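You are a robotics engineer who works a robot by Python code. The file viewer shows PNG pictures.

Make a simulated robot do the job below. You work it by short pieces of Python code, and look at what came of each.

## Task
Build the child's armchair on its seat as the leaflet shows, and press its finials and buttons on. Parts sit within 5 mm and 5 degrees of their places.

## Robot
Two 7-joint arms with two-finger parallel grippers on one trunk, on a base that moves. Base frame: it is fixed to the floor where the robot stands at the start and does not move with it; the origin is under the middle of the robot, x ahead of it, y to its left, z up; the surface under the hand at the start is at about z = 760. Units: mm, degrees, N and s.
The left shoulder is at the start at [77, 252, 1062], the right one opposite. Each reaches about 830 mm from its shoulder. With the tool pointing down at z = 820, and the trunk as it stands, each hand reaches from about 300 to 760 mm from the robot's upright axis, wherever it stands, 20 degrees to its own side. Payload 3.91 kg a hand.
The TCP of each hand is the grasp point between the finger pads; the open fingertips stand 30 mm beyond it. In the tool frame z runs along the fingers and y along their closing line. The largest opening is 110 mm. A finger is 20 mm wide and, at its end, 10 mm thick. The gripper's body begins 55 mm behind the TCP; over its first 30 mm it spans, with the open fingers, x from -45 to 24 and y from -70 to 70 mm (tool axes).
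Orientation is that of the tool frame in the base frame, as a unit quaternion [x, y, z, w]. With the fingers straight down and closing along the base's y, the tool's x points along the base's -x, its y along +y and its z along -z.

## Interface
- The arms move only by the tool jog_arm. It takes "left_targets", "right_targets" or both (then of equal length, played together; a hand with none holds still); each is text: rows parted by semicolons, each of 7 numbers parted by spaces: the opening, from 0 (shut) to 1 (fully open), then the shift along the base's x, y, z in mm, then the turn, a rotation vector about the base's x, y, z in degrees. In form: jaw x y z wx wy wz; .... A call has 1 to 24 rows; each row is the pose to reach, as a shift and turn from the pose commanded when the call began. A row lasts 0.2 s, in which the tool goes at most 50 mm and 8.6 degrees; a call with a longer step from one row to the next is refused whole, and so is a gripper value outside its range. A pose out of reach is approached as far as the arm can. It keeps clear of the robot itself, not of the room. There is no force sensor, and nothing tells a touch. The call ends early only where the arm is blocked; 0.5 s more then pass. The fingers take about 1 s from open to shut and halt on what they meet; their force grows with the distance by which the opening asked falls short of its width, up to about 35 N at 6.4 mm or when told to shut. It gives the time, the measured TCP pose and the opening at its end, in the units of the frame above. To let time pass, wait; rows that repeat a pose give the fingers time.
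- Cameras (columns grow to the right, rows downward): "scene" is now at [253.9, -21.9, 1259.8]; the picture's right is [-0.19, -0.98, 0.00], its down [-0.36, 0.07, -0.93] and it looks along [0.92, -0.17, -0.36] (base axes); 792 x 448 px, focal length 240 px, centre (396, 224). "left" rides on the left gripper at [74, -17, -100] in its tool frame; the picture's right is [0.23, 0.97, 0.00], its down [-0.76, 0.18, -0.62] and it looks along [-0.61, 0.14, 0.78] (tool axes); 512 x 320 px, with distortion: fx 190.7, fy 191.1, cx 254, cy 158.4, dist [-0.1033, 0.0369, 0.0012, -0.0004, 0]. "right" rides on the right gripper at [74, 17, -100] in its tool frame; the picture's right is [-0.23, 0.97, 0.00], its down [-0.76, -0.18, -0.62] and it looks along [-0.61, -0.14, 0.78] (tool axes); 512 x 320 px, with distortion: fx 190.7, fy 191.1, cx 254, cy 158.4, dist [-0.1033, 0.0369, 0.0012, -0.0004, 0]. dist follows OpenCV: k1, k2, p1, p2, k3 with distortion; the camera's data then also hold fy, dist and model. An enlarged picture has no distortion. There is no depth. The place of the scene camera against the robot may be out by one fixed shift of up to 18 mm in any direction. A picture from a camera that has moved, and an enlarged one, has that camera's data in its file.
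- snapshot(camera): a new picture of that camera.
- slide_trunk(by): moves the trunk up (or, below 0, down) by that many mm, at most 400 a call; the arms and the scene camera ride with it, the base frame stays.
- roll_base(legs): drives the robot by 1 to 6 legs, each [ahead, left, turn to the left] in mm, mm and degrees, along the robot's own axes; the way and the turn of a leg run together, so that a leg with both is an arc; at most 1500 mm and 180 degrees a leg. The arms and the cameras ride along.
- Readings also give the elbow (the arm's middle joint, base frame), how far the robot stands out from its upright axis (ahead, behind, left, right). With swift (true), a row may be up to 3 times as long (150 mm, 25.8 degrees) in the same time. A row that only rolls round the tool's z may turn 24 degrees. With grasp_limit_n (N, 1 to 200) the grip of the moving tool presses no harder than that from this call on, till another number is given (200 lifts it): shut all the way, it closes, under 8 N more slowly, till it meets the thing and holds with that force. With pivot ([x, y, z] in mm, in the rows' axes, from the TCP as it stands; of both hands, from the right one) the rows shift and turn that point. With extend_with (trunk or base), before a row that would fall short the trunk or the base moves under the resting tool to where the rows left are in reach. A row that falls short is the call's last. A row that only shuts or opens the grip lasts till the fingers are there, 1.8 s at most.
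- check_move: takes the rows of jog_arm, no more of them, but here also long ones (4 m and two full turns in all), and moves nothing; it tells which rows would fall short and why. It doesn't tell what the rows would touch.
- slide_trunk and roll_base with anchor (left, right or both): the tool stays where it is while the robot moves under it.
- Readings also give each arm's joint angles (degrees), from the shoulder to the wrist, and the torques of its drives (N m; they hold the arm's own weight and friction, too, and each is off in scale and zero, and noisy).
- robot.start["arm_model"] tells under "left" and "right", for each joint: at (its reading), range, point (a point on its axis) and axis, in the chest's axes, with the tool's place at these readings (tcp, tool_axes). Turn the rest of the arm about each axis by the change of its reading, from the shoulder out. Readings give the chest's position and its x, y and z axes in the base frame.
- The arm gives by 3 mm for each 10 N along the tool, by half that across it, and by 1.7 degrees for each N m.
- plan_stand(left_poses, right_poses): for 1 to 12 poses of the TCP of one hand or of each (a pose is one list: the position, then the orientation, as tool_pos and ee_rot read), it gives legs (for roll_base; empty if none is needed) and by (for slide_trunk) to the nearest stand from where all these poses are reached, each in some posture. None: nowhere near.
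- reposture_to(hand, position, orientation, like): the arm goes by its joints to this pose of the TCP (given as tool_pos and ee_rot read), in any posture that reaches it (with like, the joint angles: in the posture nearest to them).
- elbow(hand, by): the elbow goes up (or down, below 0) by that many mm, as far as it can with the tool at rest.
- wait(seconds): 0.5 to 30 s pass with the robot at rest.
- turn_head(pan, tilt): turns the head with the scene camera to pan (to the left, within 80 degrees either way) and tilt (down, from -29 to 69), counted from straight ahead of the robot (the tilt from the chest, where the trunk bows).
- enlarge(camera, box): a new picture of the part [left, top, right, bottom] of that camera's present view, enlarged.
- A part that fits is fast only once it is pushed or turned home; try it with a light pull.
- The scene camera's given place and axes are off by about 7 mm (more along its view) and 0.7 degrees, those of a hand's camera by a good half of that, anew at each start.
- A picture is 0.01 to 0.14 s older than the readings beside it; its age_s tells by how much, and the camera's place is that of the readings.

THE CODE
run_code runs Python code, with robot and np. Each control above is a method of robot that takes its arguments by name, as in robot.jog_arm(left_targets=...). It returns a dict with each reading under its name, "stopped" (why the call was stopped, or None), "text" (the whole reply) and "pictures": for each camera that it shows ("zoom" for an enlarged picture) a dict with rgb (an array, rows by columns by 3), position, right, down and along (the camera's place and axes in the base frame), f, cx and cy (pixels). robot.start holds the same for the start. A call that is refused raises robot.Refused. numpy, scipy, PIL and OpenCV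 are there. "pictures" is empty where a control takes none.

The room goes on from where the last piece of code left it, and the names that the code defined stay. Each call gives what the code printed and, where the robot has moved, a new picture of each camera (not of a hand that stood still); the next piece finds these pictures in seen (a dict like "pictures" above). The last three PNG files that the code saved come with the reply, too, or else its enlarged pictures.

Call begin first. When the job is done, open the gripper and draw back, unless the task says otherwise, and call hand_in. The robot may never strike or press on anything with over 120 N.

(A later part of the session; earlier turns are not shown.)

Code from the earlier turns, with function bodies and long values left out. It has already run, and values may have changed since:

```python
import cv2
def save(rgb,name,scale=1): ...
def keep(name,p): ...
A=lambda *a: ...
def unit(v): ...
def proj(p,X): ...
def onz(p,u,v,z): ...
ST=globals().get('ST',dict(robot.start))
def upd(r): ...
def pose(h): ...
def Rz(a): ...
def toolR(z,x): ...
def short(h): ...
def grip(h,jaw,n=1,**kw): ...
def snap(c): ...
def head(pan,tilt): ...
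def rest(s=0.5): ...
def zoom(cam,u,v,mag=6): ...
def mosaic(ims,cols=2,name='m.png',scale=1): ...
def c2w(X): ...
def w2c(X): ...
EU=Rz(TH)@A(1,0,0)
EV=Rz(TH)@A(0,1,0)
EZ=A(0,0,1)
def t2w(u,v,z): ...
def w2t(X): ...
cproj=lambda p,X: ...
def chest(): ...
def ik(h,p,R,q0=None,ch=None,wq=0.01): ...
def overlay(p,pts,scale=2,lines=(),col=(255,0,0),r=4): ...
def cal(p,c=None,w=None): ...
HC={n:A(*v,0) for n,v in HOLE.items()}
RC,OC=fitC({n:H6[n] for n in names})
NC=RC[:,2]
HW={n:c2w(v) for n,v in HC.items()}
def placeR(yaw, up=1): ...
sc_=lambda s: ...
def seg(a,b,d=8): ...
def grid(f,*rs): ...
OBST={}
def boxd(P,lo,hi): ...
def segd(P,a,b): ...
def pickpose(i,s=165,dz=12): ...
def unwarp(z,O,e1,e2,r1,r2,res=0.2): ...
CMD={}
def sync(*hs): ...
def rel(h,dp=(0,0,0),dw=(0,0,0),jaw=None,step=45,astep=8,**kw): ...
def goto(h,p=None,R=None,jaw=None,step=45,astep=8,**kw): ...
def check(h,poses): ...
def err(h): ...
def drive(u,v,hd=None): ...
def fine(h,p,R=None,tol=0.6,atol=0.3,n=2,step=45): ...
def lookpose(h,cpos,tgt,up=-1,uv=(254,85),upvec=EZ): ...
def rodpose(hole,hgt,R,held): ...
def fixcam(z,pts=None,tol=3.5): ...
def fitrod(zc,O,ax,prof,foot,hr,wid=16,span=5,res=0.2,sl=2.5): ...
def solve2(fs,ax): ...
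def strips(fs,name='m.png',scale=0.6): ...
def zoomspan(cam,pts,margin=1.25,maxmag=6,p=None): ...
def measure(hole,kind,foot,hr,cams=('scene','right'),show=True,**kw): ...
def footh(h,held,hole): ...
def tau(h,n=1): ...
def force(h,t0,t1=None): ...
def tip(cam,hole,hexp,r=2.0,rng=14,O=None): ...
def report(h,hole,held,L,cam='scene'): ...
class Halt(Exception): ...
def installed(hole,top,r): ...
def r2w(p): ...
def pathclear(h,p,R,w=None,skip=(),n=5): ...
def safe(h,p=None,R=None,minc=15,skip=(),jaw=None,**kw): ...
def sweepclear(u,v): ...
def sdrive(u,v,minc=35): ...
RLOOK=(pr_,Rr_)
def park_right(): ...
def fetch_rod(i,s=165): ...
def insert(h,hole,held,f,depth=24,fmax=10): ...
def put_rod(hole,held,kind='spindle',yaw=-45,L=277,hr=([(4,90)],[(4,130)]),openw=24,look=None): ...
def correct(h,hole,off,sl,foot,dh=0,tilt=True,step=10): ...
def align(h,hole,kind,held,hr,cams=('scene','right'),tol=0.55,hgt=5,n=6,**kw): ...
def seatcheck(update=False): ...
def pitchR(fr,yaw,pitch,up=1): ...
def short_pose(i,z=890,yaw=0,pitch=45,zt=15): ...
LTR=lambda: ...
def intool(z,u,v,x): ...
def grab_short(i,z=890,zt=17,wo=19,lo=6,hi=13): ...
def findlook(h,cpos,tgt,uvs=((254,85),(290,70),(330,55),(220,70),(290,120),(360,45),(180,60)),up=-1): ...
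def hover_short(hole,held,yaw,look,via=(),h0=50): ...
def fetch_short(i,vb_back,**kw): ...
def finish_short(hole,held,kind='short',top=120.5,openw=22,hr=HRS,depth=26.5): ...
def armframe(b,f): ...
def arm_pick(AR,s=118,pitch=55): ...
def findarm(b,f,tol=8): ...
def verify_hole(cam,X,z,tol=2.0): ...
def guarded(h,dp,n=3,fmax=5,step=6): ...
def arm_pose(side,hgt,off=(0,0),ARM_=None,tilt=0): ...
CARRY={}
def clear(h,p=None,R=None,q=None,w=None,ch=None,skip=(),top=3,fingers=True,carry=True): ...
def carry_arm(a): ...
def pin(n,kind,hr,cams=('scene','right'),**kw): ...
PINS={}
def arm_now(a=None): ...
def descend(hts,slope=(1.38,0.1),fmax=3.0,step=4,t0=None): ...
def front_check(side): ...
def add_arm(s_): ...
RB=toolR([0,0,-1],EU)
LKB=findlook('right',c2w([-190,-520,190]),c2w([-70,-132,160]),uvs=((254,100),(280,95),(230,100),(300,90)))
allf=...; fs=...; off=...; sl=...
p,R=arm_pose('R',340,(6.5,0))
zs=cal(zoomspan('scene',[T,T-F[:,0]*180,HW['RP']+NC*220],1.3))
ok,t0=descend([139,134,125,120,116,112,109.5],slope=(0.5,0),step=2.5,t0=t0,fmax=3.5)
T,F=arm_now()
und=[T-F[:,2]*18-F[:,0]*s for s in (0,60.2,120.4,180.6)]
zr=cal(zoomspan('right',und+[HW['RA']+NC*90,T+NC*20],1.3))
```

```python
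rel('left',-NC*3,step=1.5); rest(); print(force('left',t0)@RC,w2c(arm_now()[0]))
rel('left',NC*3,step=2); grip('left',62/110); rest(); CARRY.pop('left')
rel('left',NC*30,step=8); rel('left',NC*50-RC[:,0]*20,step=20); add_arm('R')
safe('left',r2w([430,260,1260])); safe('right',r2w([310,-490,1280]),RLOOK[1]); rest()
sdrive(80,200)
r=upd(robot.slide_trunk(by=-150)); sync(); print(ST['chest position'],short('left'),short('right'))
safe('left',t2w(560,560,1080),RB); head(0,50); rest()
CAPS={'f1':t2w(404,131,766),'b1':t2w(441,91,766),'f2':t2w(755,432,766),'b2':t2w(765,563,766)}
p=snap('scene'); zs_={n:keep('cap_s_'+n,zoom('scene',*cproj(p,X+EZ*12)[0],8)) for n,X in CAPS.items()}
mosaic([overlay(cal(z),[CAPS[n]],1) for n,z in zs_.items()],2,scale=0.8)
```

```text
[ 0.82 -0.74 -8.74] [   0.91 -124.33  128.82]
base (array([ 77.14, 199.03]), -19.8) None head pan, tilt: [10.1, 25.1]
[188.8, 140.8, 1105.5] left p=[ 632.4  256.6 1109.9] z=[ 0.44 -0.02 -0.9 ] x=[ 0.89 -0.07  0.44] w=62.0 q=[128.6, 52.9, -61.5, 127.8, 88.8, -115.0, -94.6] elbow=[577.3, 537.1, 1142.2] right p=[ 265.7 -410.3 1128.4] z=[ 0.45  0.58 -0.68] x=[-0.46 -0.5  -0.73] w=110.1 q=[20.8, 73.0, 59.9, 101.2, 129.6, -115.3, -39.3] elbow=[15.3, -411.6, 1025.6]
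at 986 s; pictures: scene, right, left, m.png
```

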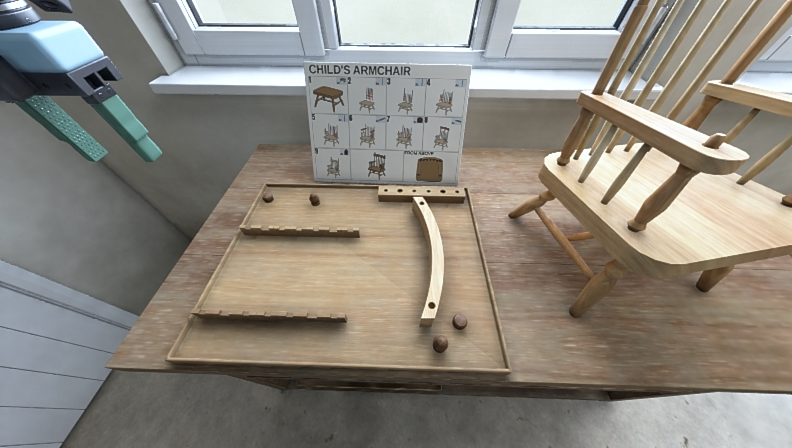

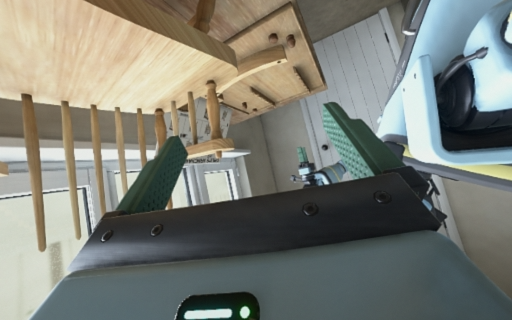

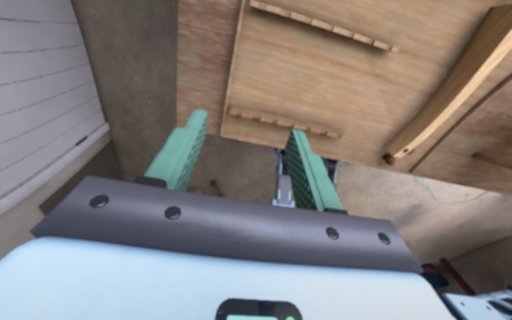

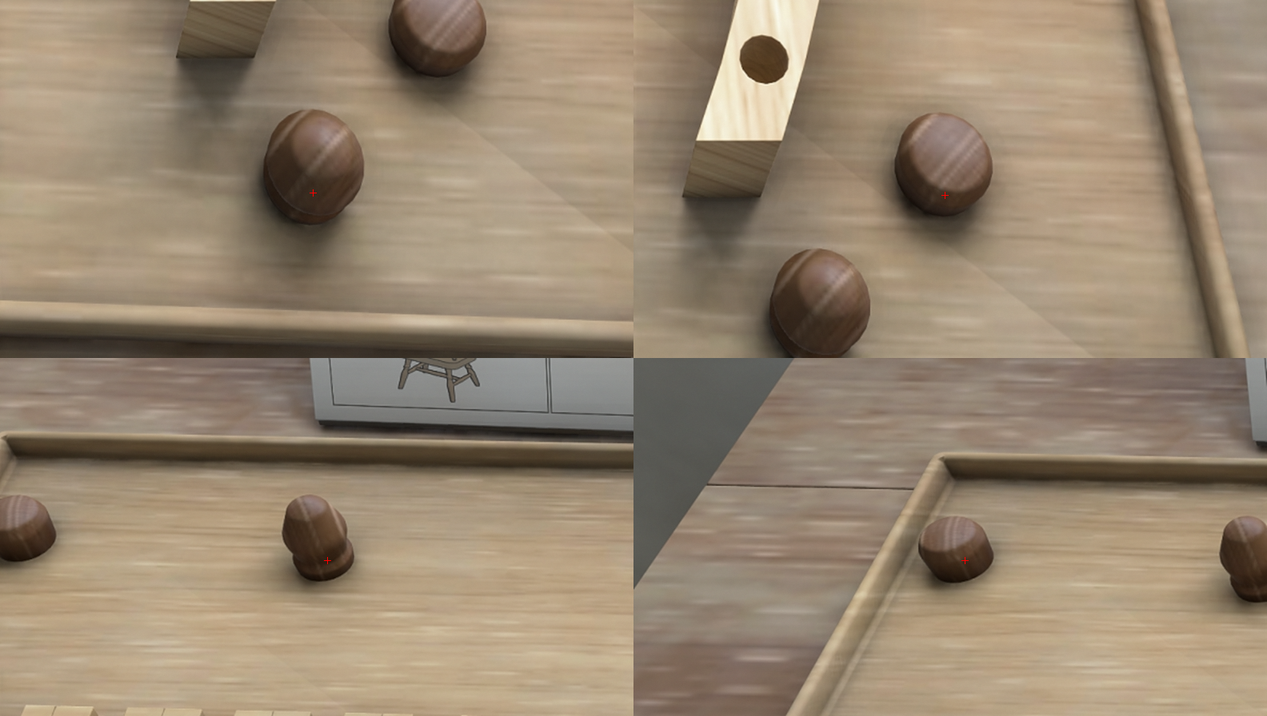

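```python
f08=sc_(0.8)
CAPS['b1']=onz(cal(zs_['b1']),*f08(944-633.6,164),774); CAPS['b2']=onz(cal(zs_['b2']),*f08(956.5-633.6,549-358.4),775)
CAPS['f1']=onz(cal(zs_['f1']),*f08(313.5,168),783); CAPS['f2']=onz(cal(zs_['f2']),*f08(326,560-358.4),770)
for n in CAPS: CAPS[n][2]=766; print(n,w2t(CAPS[n])); OBST['cap_'+n]=(seg(CAPS[n]+EZ*8,CAPS[n]+EZ*(10 if n[0]=='b' else 24),4),13)
for yaw in (-90,-60,-45,0,45,60,90):
    R=Rz(yaw)@RB; p=CAPS['b1']+EZ*32; q,e=ik('left',p,R,ch=(chest()[0]+t2w(-40,-260,0),chest()[1])); print(yaw,q.round(),round(e,1),clear('left',p,R,q,w=40,skip=['cap_b1','table'],top=3,ch=(chest()[0]+t2w(-40,-260,0),chest()[1])))
```

```text
f1 [406.3  133.05 766.  ]
b1 [447.2   91.81 766.  ]
f2 [751.4  430.46 766.  ]
b2 [762.84 562.06 766.  ]
-90 [ 148.   16. -147.  123.   85.  -37. -172.] 20.7 [(18, 'finger', 'cap_f1'), (27, 'finger', 'crest'), (101, 'cam', 'seat')]
-60 [ 108.   40.  -98.  119.   75.  -81. -160.] 0.0 [(13, 'finger', 'crest'), (33, 'finger', 'cap_f1'), (110, 'cam', 'seat')]
-45 [ 107.   40.  -97.  119.   75.  -82. -145.] 0.0 [(10, 'finger', 'crest'), (38, 'finger', 'cap_f1'), (120, 'cam', 'seat')]
0 [ 105.   40.  -93.  119.   73.  -84. -101.] 0.0 [(9, 'finger', 'crest'), (17, 'finger', 'cap_f1'), (136, 'body', 'seat')]
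45 [101.  41. -89. 119.  72. -87. -57.] 0.0 [(8, 'finger', 'cap_f1'), (22, 'finger', 'crest'), (127, 'body', 'seat')]
60 [100.  41. -88. 119.  72. -88. -42.] 0.0 [(7, 'finger', 'cap_f1'), (31, 'finger', 'crest'), (130, 'body', 'seat')]
90 [ 97.  40. -85. 119.  71. -90. -13.] 0.0 [(18, 'finger', 'cap_f1'), (27, 'finger', 'crest'), (147, 'wrist', 'seat')]
at 986 s; pictures: none, as the robot has not moved
```

```python
PCAP={'b':([0,1.5,12,15.5,17.5,18.5],[12,13,13,11,7,0.1]),'f':([0,4,8,11,20,28,34,37],[11,12.5,11,9.5,13,11,6,0.1])}
def circles(C,ax,prof,n=40):
    e1=unit(np.cross(ax,[1,0.3,0])); e2=np.cross(ax,e1); t=np.linspace(0,2*np.pi,n)
    return [C+ax*h+r*(np.cos(t)[:,None]*e1+np.sin(t)[:,None]*e2) for h,r in zip(*prof)]
def outline(z,C,ax,prof,k=4):
    hs=np.linspace(prof[0][0],prof[0][-1],30); cs=[proj(z,c) for c in circles(C,ax,(hs,np.interp(hs,*prof)))]
    lo=np.min([c.min(0) for c in cs],0)-3; hi=np.max([c.max(0) for c in cs],0)+3; m=np.zeros(((hi-lo)[::-1]*k).astype(int)+1,np.uint8)
    for a,b in zip(cs[:-1],cs[1:]): cv2.fillConvexPoly(m,cv2.convexHull(np.round((np.r_[a,b]-lo)*k).astype(np.int32)),255)
    c=max(cv2.findContours(m,cv2.RETR_EXTERNAL,cv2.CHAIN_APPROX_NONE)[0],key=len)[:,0]; return c/k+lo
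def drawcap(z,C,ax,prof,scale=1.5,extra=()):
    im=overlay(z,[],scale,extra); q=(outline(z,C,ax,prof)+.5)*scale-.5
    for u,v in q[::max(1,len(q)//60)]: cv2.circle(im,(int(round(u)),int(round(v))),1,(0,255,0),-1)
    return im
safe('left',t2w(470,420,1080),Rz(45)@RB); sdrive(60,-50); head(10,60)
R=Rz(90)@RB; p=CAPS['b1']+EZ*32
print(safe('left',p+A(0,0,160)+EV*60,R,jaw=42/110)); print(safe('left',p+A(0,0,45),R,step=25)); fine('left',p+A(0,0,45),R,tol=1.0,n=1); print(short('left'))
zl=cal(zoomspan('left',[CAPS['b1'],CAPS['b1']+EZ*18],maxmag=3.5)); zs=cal(zoomspan('scene',[CAPS['b1'],CAPS['b1']+EZ*18]))
mosaic([drawcap(zl,CAPS['b1'],EZ,PCAP['b']),drawcap(zs,CAPS['b1'],EZ,PCAP['b'],1.07)])
```

```text
base (array([ 58.35, -54.54]), -19.5) None head pan, tilt: [0.0, 50.1]
(112, 'finger', 'crest')
(27, 'finger', 'cap_f1')
left p=[451.3 -69.9 843.1] z=[-0.  0. -1.] x=[0.35 0.94 0.  ] w=41.8 q=[119.7, 38.7, -102.8, 125.0, 82.7, -79.5, -3.8] elbow=[510.7, 224.1, 1093.3]
at 996 s; pictures: scene, right, left, m.png
```

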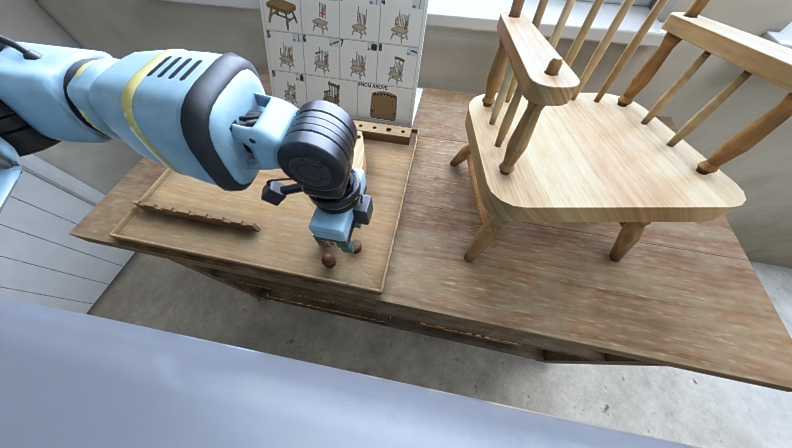

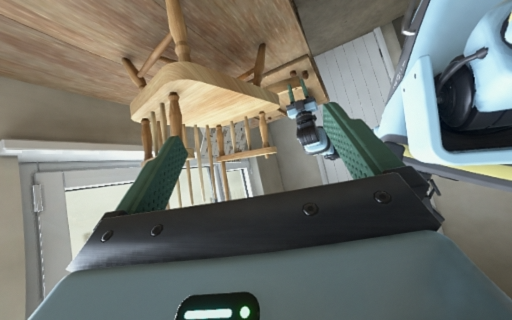

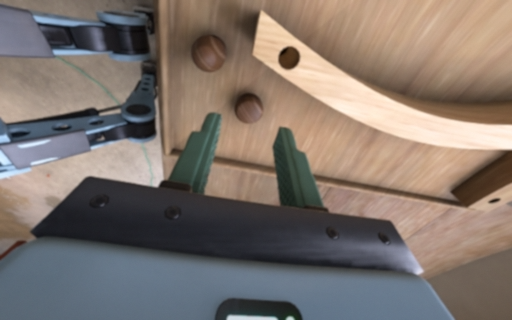

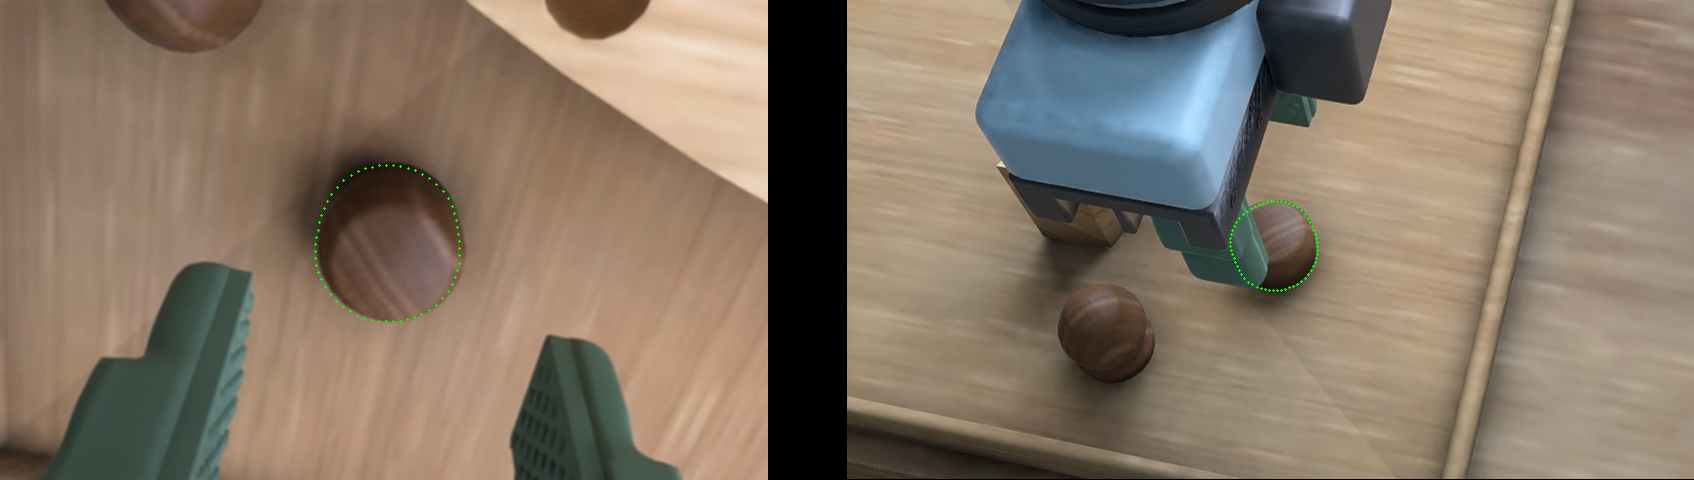

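```python
def grab_cap(n,R,tipz=3.5,d=None,lo=20,hi=29):
    C=CAPS[n]+(0 if d is None else d); a=np.arccos(-R[2,2])
    p=C+EZ*(tipz+30) if a<0.1 else None
    guarded('left',p-pose('left')[0],3,step=8); grip('left',0); rest(); gp=pose('left'); w=ST['left_width']; print('grip',w,gp[0]-p)
    if not lo<w<hi: raise Halt('grip')
    held=gp[1].T@(C-gp[0]); held[1]=0; OBST.pop('cap_'+n,None)
    rel('left',[0,0,30],step=10); rel('left',[0,0,110],step=35); rest(); return held,gp[1].T@EZ
HELD=grab_cap('b1',R); print(HELD)
def capnow(held): p,R=pose('left'); return p+R@held[0],R@held[1]
C,ax=capnow(HELD); zl=cal(zoomspan('left',[C,C+ax*18],maxmag=3))
mosaic([drawcap(zl,C,ax,PCAP['b'])],1)
print(safe('left',t2w(470,130,1150),Rz(60)@RB)); print(short('left'))
```

```text
grip 24.9 [0.63 0.44 1.1 ]
(array([-0.71,  0.  , 34.6 ]), array([ 0., -0., -1.]))
(150, 'finger', 'crest')
left p=[ 487.5  -42.2 1150.2] z=[-0. -0. -1.] x=[ 0.77  0.64 -0.  ] w=24.9 q=[146.0, 40.2, -79.5, 107.3, 118.9, -108.7, -46.6] elbow=[477.1, 243.7, 1229.0]
at 1005 s; pictures: scene, left, m.png
```

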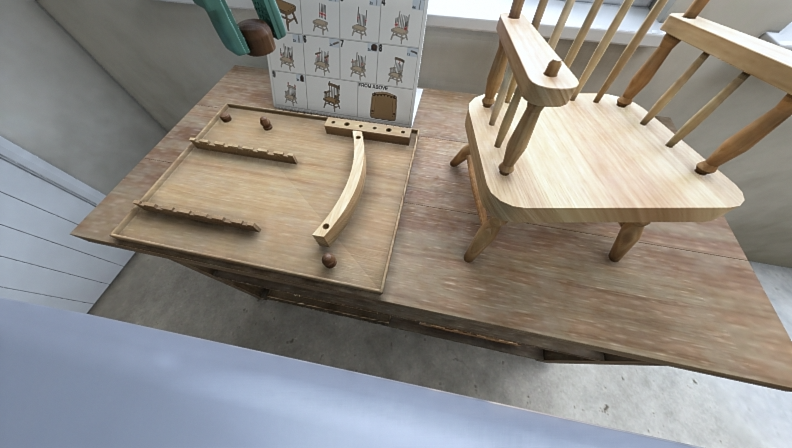

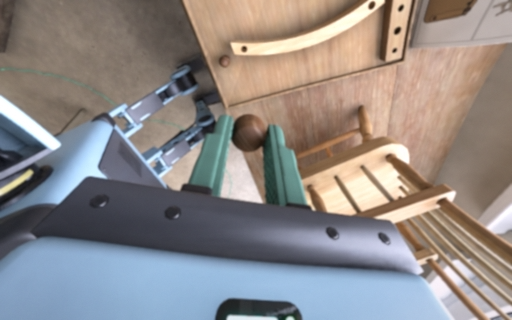

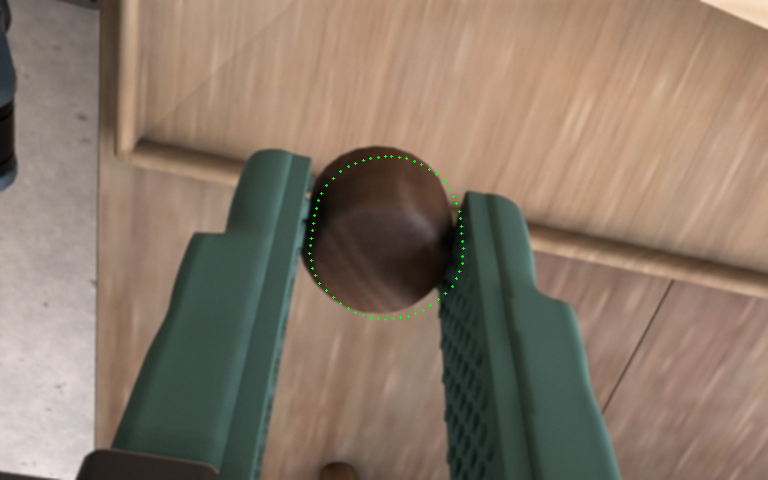

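```python
HELD=(HELD[0]+A(1.2,0,0),HELD[1]); CARRY['left']=(np.array([HELD[0]+HELD[1]*9]),13)
safe('left',t2w(470,200,1130),Rz(10)@RB)
r=upd(robot.slide_trunk(by=80)); sync(); sdrive(80,-270); head(15,30)
def capR(yaw): return toolR(-NC,RC@Rz(yaw)@A(1,0,0))
LKC=findlook('right',c2w([-215,-215,185]),c2w([-180,140,140]),uvs=((254,90),(280,80),(230,100),(300,70),(330,60)))
print(safe('right',*LKC))
R=capR(10); p=HW['LA']+NC*175+RC[:,0]*1-R@HELD[0]; print(check('left',[(p,R),(p-NC*55,R)]))
print(safe('left',p,R,step=25)); goto('left',p-NC*23,step=15); rest(); print(short('left'))
def capviews(n,held,kind,h0,cams=('scene','right'),mag=(7,5)):
    C,ax=capnow(held); ims=[]; zs=[]
    for c,m in zip(cams,mag):
        z=cal(zoomspan(c,[C+ax*20,HW[n]+NC*(h0-5)],1.3,maxmag=m)); zs.append(z)
        e=unit(np.cross(NC,HW[n]-z['position'])); lo=h0-14; hi=max(w2c(C)[2]+PCAP[kind][0][-1]+12,lo+60)
        im=unwarp(z,HW[n],e,NC,(-30,30),(lo,hi),0.125).copy()
        for x in range(-20,21,5): cv2.line(im,(int((x+30)*8),0),(int((x+30)*8),12 if x else 30),(255,0,0),1)
        im=np.ascontiguousarray(im[::-1])
        for hh in range(int(lo//10+1)*10,int(hi),10):
            y=im.shape[0]-1-int((hh-lo)*8); cv2.line(im,(0,y),(14,y),(255,0,0),1); cv2.putText(im,str(hh),(16,y+4),0,0.45,(255,0,0),1)
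        cv2.drawMarker(im,(int(((C-HW[n])@e+30)*8),im.shape[0]-1-int((w2c(C)[2]-lo)*8)),(0,255,0),cv2.MARKER_CROSS,15,1)
        print(c,'e',e@RC); ims.append(im)
    print('cap read',w2c(C)-HC[n],ax@RC); mosaic(ims,len(ims)); return zs
zz=capviews('LA',HELD,'b',128)
```

```text
base (array([  76.52, -266.82]), -19.6) None head pan, tilt: [9.9, 60.0]
look (254, 90) [ 579.2  -364.04 1165.31] [ 77.  19. -17.  93. 101. -99. -37.]
(51, 'finger', 'in_RAt')
every row is in reach
(28, 'held', 'in_LAt')
left p=[ 465.5 -311.3 1142.5] z=[-0.1   0.02 -0.99] x=[ 0.99  0.02 -0.1 ] w=24.9 q=[125.8, 31.1, -87.8, 95.1, 110.0, -100.2, -93.1] elbow=[427.3, -15.2, 1278.1]
scene e [-0.14  0.99  0.  ]
right e [-1.   0.1 -0. ]
cap read [ -0.01   0.24 151.46] [-0.  0.  1.]
at 1019 s; pictures: scene, right, left, m.png
```

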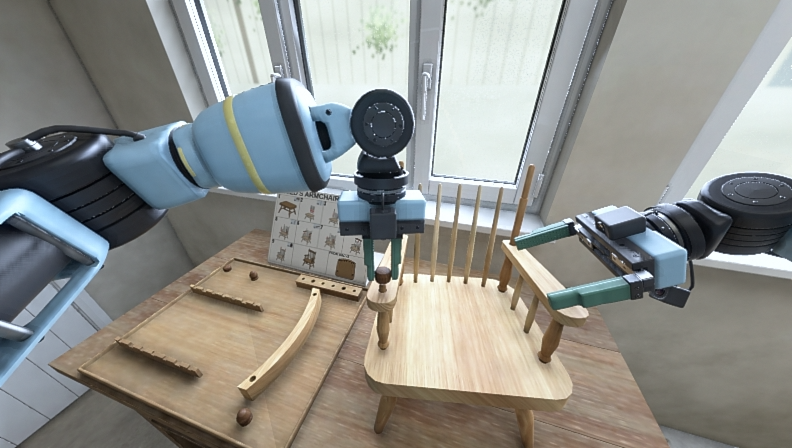

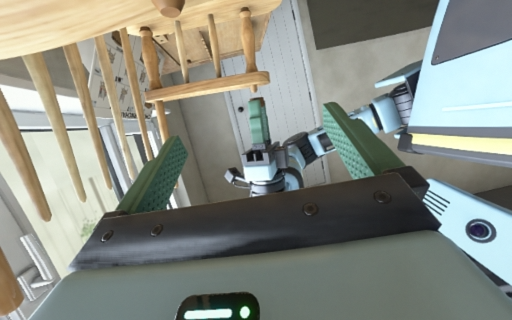

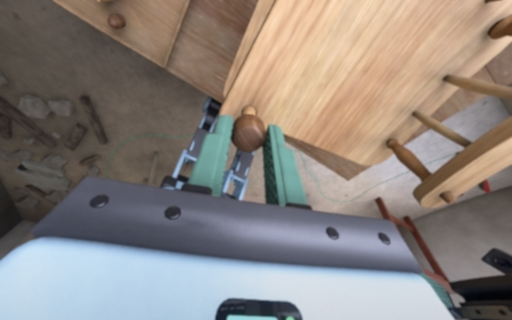

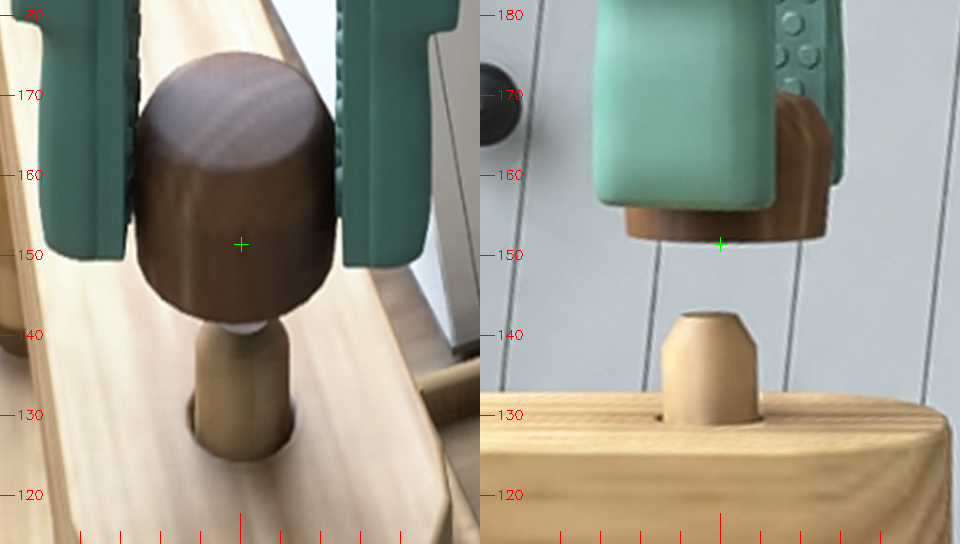

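```python
rel('left',RC@A(2.0,1.1,-6),step=4); rest(); zz=capviews('LA',HELD,'b',128)
```

```text
scene e [-0.14  0.99 -0.  ]
right e [-1.   0.1 -0. ]
cap read [  2.08  -0.72 146.65] [-0.  0.  1.]
at 1021 s; pictures: scene, left, m.png
```

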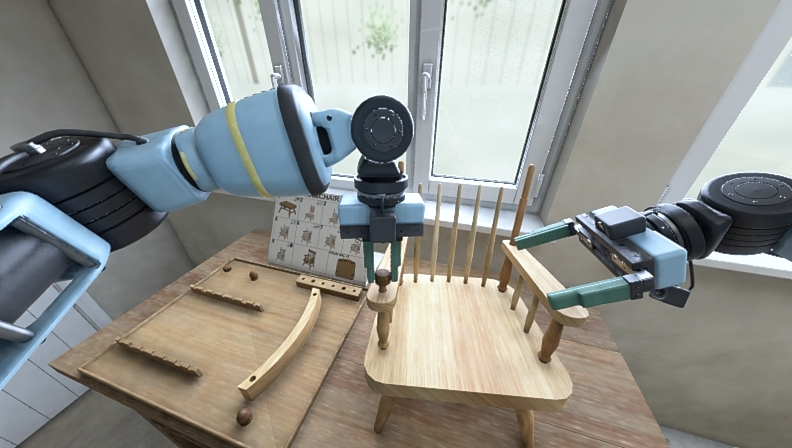

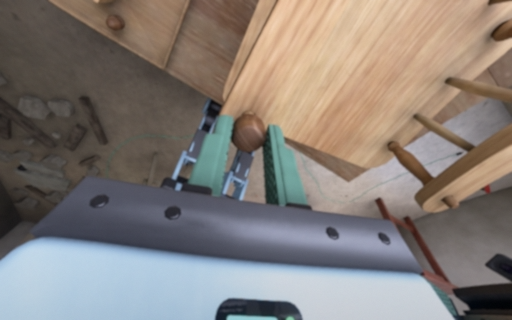

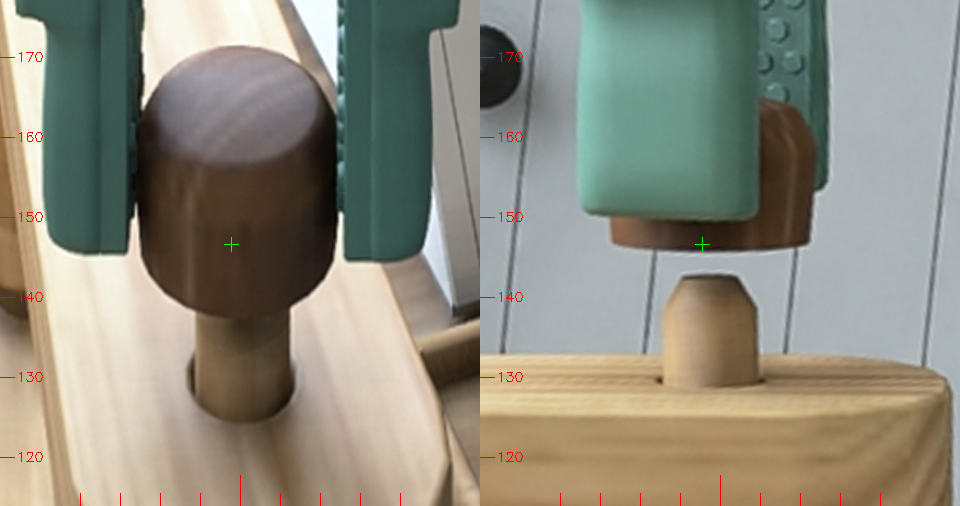

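```python
def sidecrop(cam,n,h0,lo=-6,hi=26,w=20,res=0.2):
    z=cal(zoomspan(cam,[HW[n]+NC*(h0+8)],maxmag=6)); e=unit(np.cross(NC,HW[n]-z['position']))
    im=np.ascontiguousarray(unwarp(z,HW[n],e,NC,(-w,w),(h0+lo,h0+hi),res)[::-1])
    for hh in range(h0-5,h0+hi,5):
        y=im.shape[0]-1-int((hh-h0-lo)/res); cv2.line(im,(0,y),(10 if (hh-h0) else 25,y),(255,0,0),1)
    return im
def press(n,held,h0,steps,t0,fmax=25,cam='right',lat=(0,0),ims=None):
    for k,s in enumerate(steps):
        r=rel('left',RC@A(*(lat if k==0 else (0,0)),-s),step=1.5); rest(); Fo=force('left',t0)@RC; C,ax=capnow(held)
        cm=w2c(CMD['left'][0]+CMD['left'][1]@held[0])[2]
        print(f'cmd {cm:.1f} read',w2c(C)-HC[n],'F',Fo,'w',ST['left_width'])
        if ims is not None: ims.append(sidecrop(cam,n,h0))
        if Fo[2]<-fmax or np.hypot(*Fo[:2])>9 or r.get('bad'): break
    return Fo
t0=tau('left',3); ims=[]
press('LA',HELD,129,[5,3,2,2,2,2,2,2,2,2],t0,fmax=20,lat=(0,0.4),ims=ims); mosaic(ims,5)
```

```text
cmd 141.0 read [  3.36   0.7  140.96] F [ 0.07  0.06 -0.09] w 24.9
cmd 138.0 read [  2.26   0.46 137.22] F [-0.17  0.22  0.3 ] w 24.9
cmd 136.0 read [  2.35   0.54 135.32] F [-0.13  0.08 -0.02] w 24.9
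cmd 134.0 read [  3.57   0.82 133.94] F [-0.1   0.33  0.34] w 24.9
cmd 132.0 read [  2.42   0.5  131.81] F [-0.12  0.06  0.02] w 24.9
cmd 130.0 read [  2.81   0.94 130.34] F [-0.2   0.15 -0.05] w 24.9
cmd 128.0 read [  2.52   0.55 128.11] F [ 0.24 -0.15 -2.62] w 24.9
cmd 126.0 read [  2.38   0.7  128.29] F [ 0.81 -0.52 -5.3 ] w 24.9
cmd 124.0 read [  2.3    0.42 128.18] F [  0.71  -0.7  -11.11] w 24.9
cmd 122.0 read [  2.62  -0.01 128.1 ] F [  0.7   -0.63 -15.02] w 24.9
at 1033 s; pictures: scene, left, m.png
```

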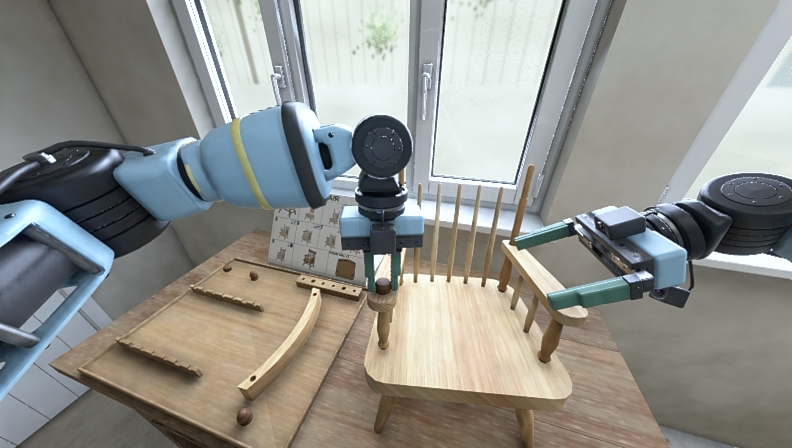

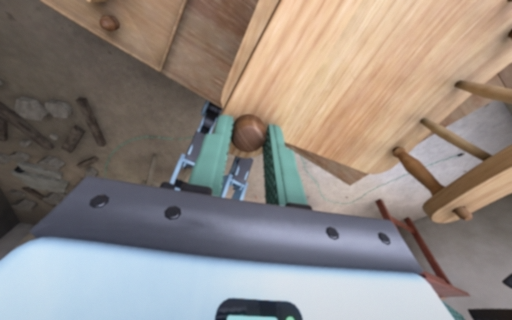

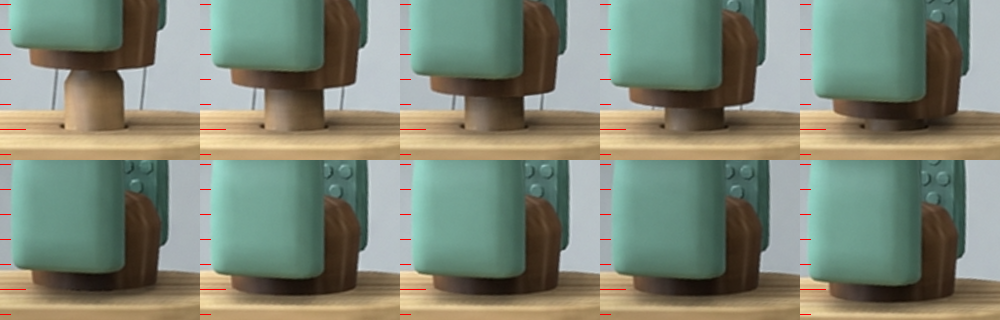

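```python
ims=[]
press('LA',HELD,129,[-5,-2,-1.5,-1.5],t0,ims=ims); mosaic(ims,4,scale=1.5)
zr=zoomspan('right',[HW['LA']-NC*5,HW['LA']+NC*150,HW['LS1']+NC*130],1.2); save(zr['rgb'][::-1,::-1].copy(),'a.png',2)
```

```text
cmd 127.0 read [  2.5    0.35 128.3 ] F [ 0.16 -0.22 -5.  ] w 24.9
cmd 129.0 read [  2.39   0.34 128.49] F [-0.01  0.32  0.01] w 24.9
cmd 130.5 read [  3.03   0.05 129.56] F [-0.13 -0.33  0.4 ] w 24.9
cmd 132.0 read [  4.49  -0.71 130.73] F [0.39 0.33 1.06] w 24.9
at 1038 s; pictures: scene, left, m.png, a.png
```

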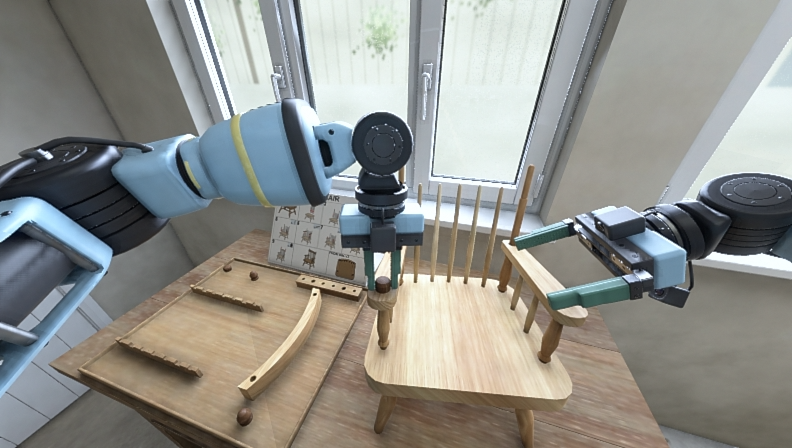

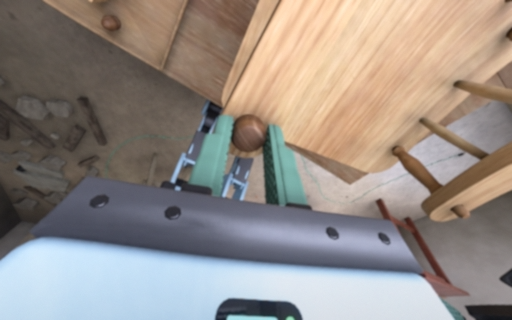

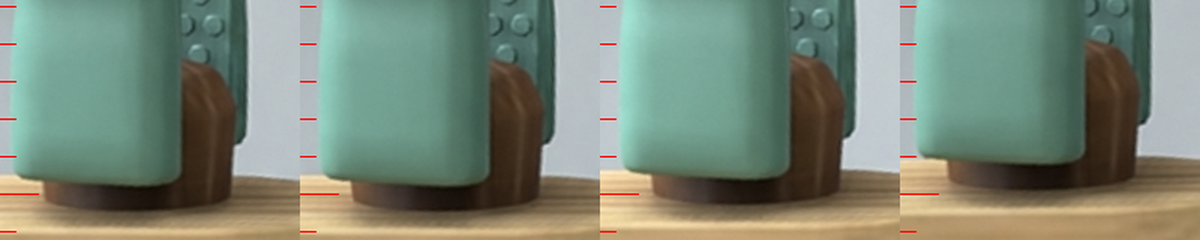

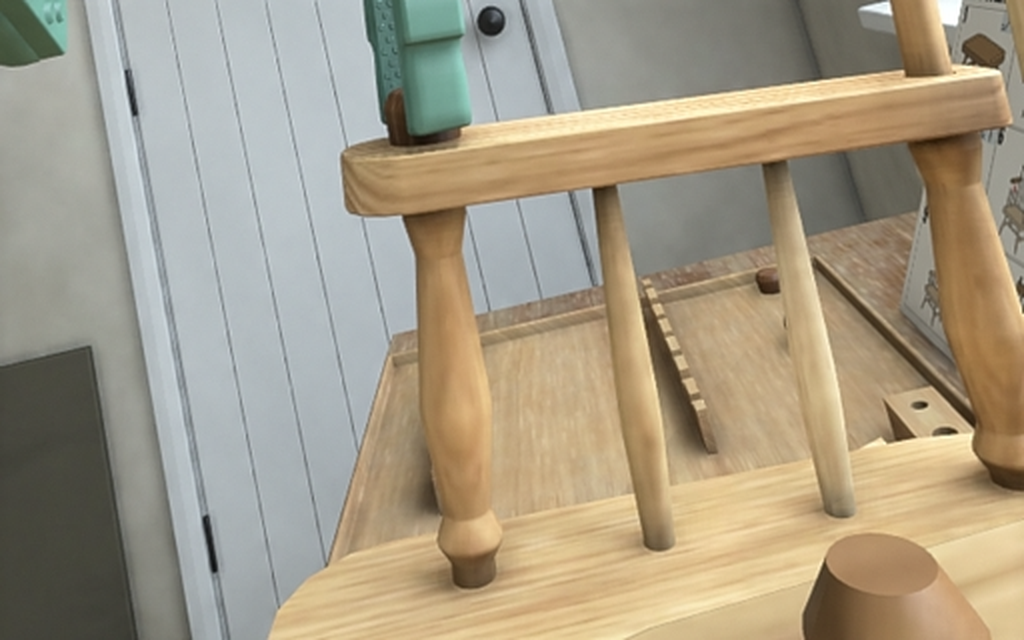

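```python
ims=[]
press('LA',HELD,129,[4,4,3],t0,ims=ims); press('LA',HELD,129,[-6.5],t0)
grip('left',44/110); rest(); CARRY.pop('left'); rel('left',NC*35,step=10); rest(); ims.append(sidecrop('right','LA',129)); mosaic(ims,4,scale=1.5)
OBST['btnL']=(np.array([HW['LA']+NC*138]),13)
rel('left',NC*30,step=20)
safe('right',r2w([310,-490,1230]),RLOOK[1]); safe('left',r2w([430,260,1220]),RB); sdrive(90,230)
r=upd(robot.slide_trunk(by=-90)); sync(); head(25,45)
for yaw in (90,75):
    R=Rz(yaw)@RB; p=CAPS['b2']+EZ*33; q,e=ik('left',p,R); print(q.round(),e,clear('left',p,R,q,w=42,skip=['cap_b2','table']),check('left',[(p,R)]))
```

```text
cmd 128.0 read [  3.79   0.15 128.34] F [ 0.3   0.14 -2.49] w 24.9
cmd 124.0 read [  1.74   0.92 129.52] F [ -0.04  -0.3  -11.24] w 24.9
cmd 121.0 read [  2.04   0.77 129.54] F [  0.28  -0.71 -16.94] w 24.9
cmd 127.5 read [  2.82   0.13 128.53] F [-0.15  0.57 -2.63] w 24.9
base (array([ 89.04, 232.86]), -19.6) None head pan, tilt: [15.0, 30.0]
[110.  26. -91.  40.  88. -80. -76.] 0.004942482915320075 [(73, 'body', 'leaflet'), (95, 'body', 'cap_f2'), (349, 'body', 'crest')] every row is in reach
[110.  26. -91.  40.  88. -80. -91.] 0.005526168877956353 [(67, 'body', 'leaflet'), (93, 'body', 'cap_f2'), (343, 'body', 'crest')] every row is in reach
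at 1061 s; pictures: scene, right, left, m.png
```

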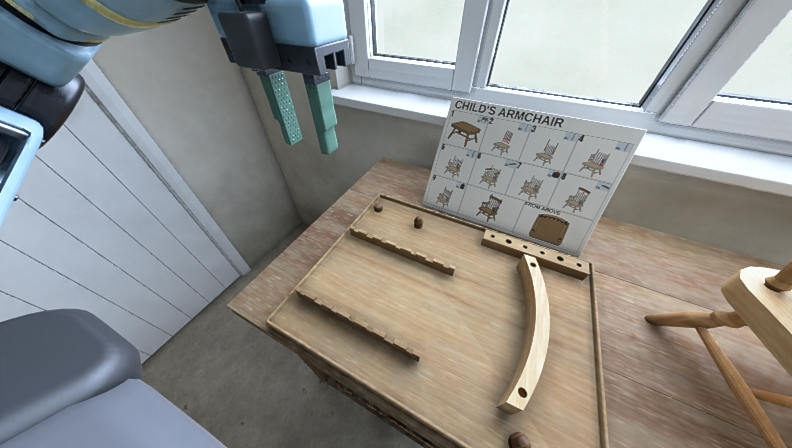

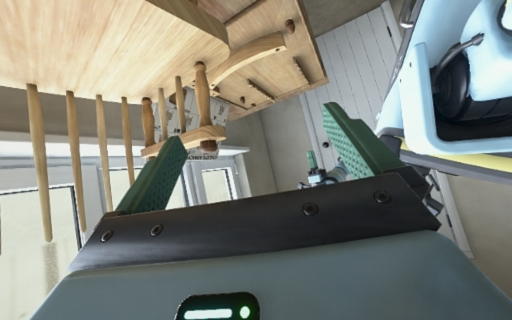

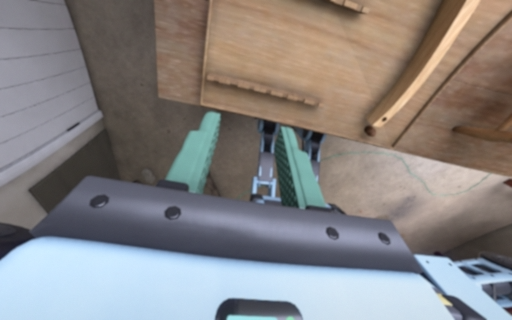

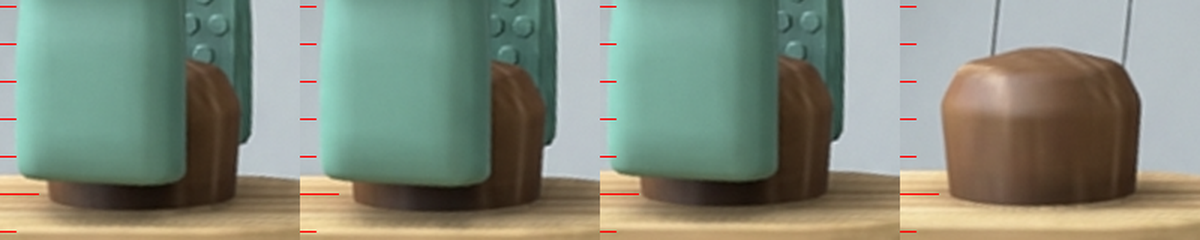

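```python
PCAP['b']=([0,12,16,18,20],[12.5,13.2,12,10,0.1])
R=Rz(90)@RB; p=CAPS['b2']+EZ*32
print(safe('left',t2w(680,540,960),R,jaw=42/110)); print(safe('left',p+A(0,0,45),R,step=25)); fine('left',p+A(0,0,45),R,tol=1.0,n=1); print(short('left'))
def capcheck(n):
    C=CAPS[n]; pr=PCAP[n[0]]
    zl=cal(zoomspan('left',[C,C+EZ*pr[0][-1]],maxmag=3.5)); zs=cal(zoomspan('scene',[C,C+EZ*pr[0][-1]],maxmag=9))
    mosaic([drawcap(zl,C,EZ,pr,1.3),drawcap(zs,C,EZ,pr,0.93)]); return zl,zs
zl,zs=capcheck('b2')
```

```text
(150, 'finger', 'cap_b2')
(30, 'finger', 'cap_b2')
left p=[910.5 263.4 842.8] z=[ 0.  0. -1.] x=[0.35 0.94 0.  ] w=41.9 q=[113.0, 27.2, -92.1, 43.3, 89.7, -82.6, -74.8] elbow=[643.2, 414.8, 1070.9]
at 1067 s; pictures: scene, left, m.png
```

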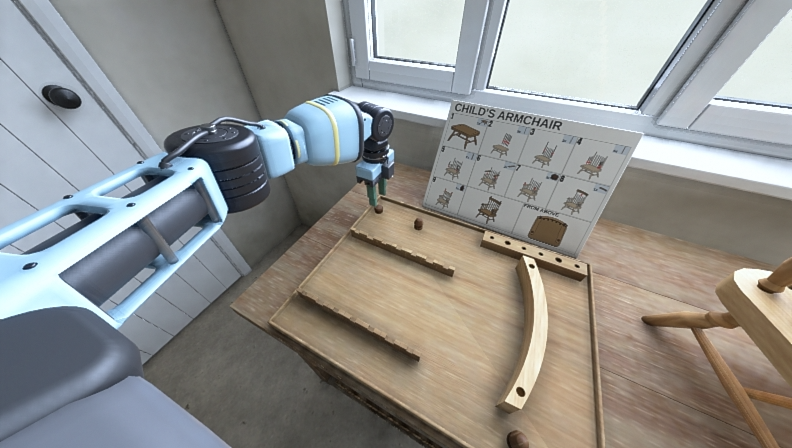

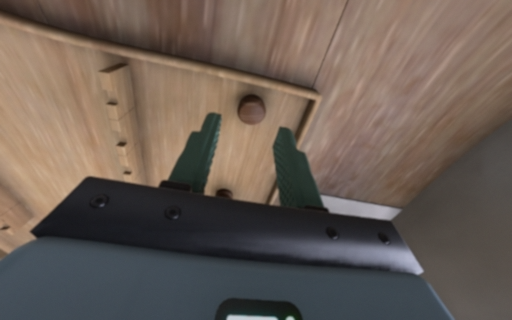

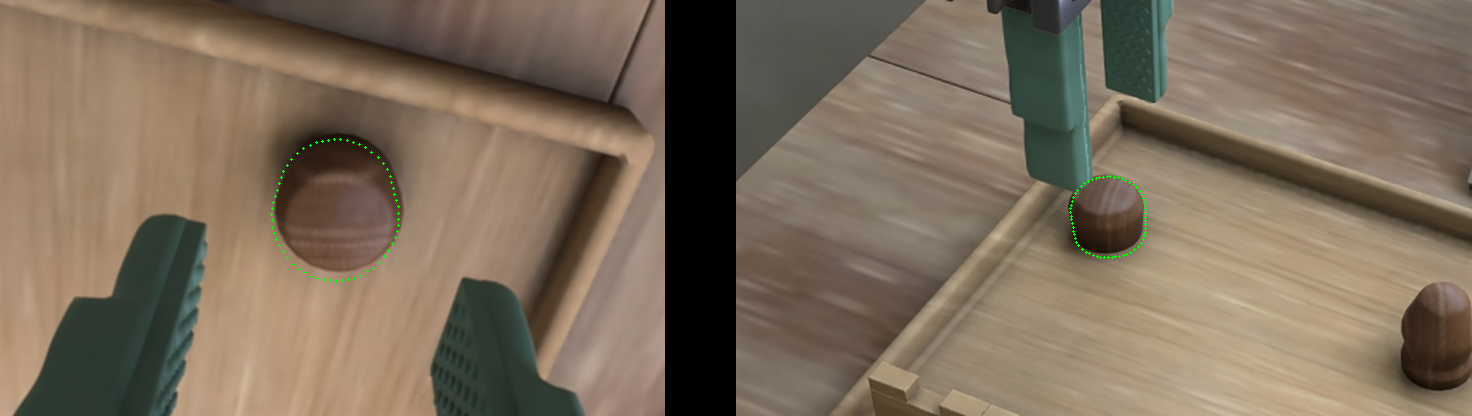

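```python
HELD=grab_cap('b2',R,d=EV*1.3+EU*0.3); print(HELD); CARRY['left']=(np.array([HELD[0]+HELD[1]*9]),13)
safe('left',r2w([430,240,1130]),Rz(10)@RB)
r=upd(robot.slide_trunk(by=90)); sync(); print(short('left'),short('right'))
sdrive(90,-540); head(15,30)
LKD=findlook('right',c2w([-200,-480,180]),c2w([-180,-140,140]),uvs=((254,90),(280,80),(230,100),(300,70),(330,60)))
print(safe('right',*LKD))
R=capR(0); p=HW['RA']+NC*175+RC[:,0]*1.5-R@HELD[0]; print(check('left',[(p,R),(p-NC*55,R)]))
print(safe('left',p,R,step=25)); goto('left',p-NC*26,step=15); rest(); print(short('left'))
zz=capviews('RA',HELD,'b',128)
```

```text
grip 24.3 [-1.09  0.29 -0.1 ]
(array([ 0.05,  0.  , 33.4 ]), array([ 0.,  0., -1.]))
left p=[ 650.5  268.7 1219.1] z=[ 0.01 -0.   -1.  ] x=[ 0.98 -0.18  0.01] w=24.3 q=[121.9, 46.7, -70.7, 104.8, 107.2, -114.8, -107.5] elbow=[586.4, 540.0, 1269.0] right p=[ 294.3 -377.9 1230.4] z=[ 0.45  0.58 -0.68] x=[-0.46 -0.5  -0.73] w=110.1 q=[23.9, 71.7, 45.9, 100.2, 125.7, -115.0, -38.3] elbow=[39.4, -381.4, 1123.2]
base (array([  99.96, -536.55]), -18.6) None head pan, tilt: [25.0, 44.9]
look (254, 90) [ 640.   -621.61 1160.23] [  76.   12.  -13.   79.   93. -105.  -47.]
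(186, 'finger', 'armR')
every row is in reach
(28, 'held', 'in_RAt')
left p=[ 422.  -587.6 1138.6] z=[-0.1   0.02 -1.  ] x=[ 0.98 -0.16 -0.1 ] w=24.3 q=[120.7, 25.8, -87.4, 84.9, 105.8, -100.7, -109.4] elbow=[354.6, -301.3, 1275.2]
scene e [-0.08  1.   -0.  ]
right e [-1.    0.06  0.  ]
cap read [  0.97   0.49 148.95] [-0. -0.  1.]
at 1093 s; pictures: scene, right, left, m.png
```

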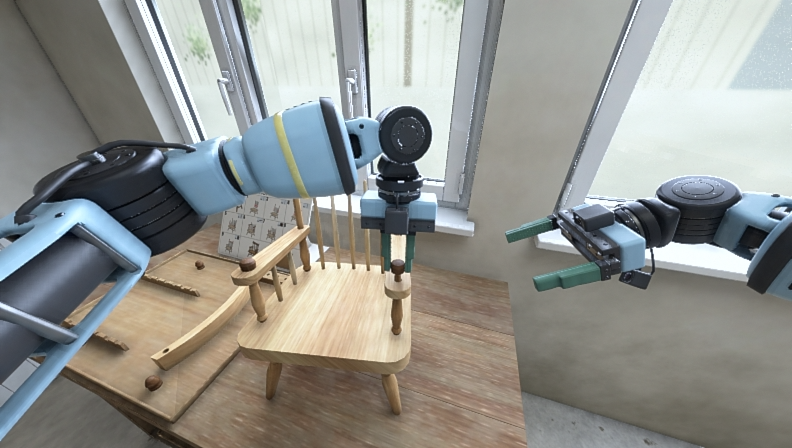

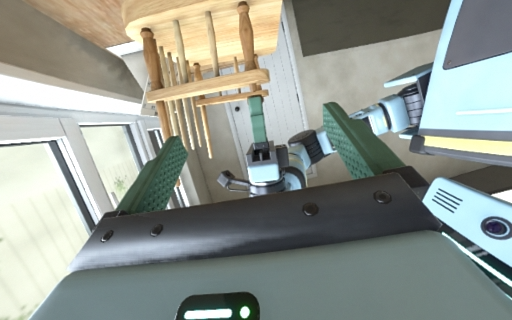

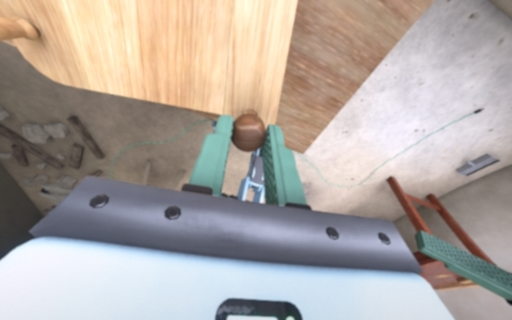

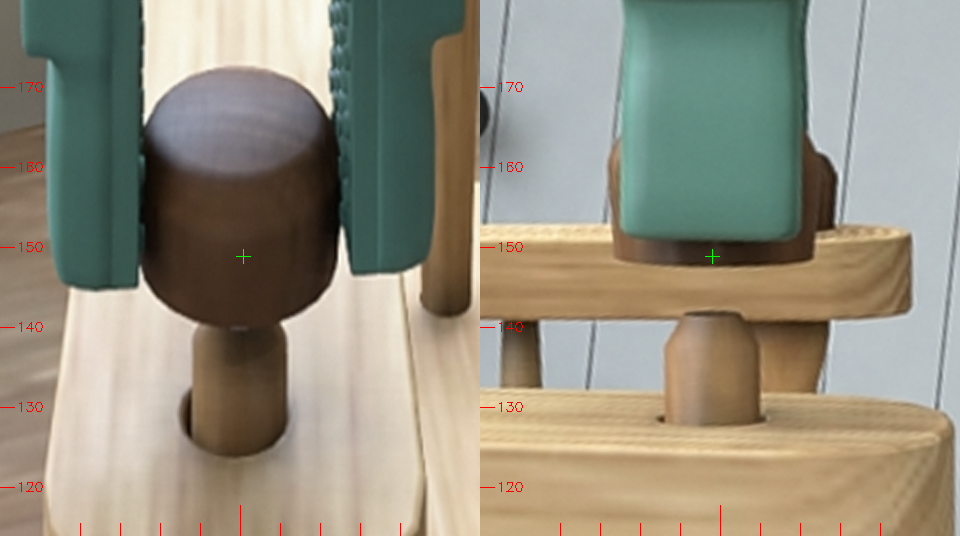

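```python
t0=tau('left',3); ims=[]
press('RA',HELD,129,[8,4,6,3,2,2,2,1.5],t0,fmax=16.5,ims=ims)
ims=ims[-4:]
press('RA',HELD,129,[-7.5,-2,-1.5],t0,ims=ims); mosaic(ims,4,scale=1.3)
```

```text
cmd 141.0 read [  0.81   0.95 141.69] F [0.12 0.1  0.16] w 24.3
cmd 137.0 read [  0.78   0.06 137.46] F [-0.04 -0.11 -0.05] w 24.3
cmd 131.0 read [  0.99   0.79 130.44] F [-0.22 -0.13  0.44] w 24.3
cmd 128.0 read [  0.97  -0.34 129.85] F [ 0.57 -0.18 -3.2 ] w 24.3
cmd 126.0 read [  0.73  -0.14 129.82] F [ 0.38 -0.24 -8.63] w 24.3
cmd 124.0 read [  0.77  -0.55 129.72] F [  0.54  -0.79 -12.37] w 24.3
cmd 122.0 read [ -0.24   0.53 129.5 ] F [  0.47  -0.67 -14.29] w 24.3
cmd 120.5 read [ -0.6    0.3  129.37] F [  0.11  -0.41 -18.35] w 24.3
cmd 128.0 read [  0.     0.54 129.54] F [ 0.32  0.07 -3.57] w 24.3
cmd 130.0 read [  1.52   1.11 130.7 ] F [-0.07  0.77  0.27] w 24.3
cmd 131.5 read [  0.72   0.05 131.63] F [-0.2   0.28  0.69] w 24.3
at 1108 s; pictures: scene, left, m.png
```

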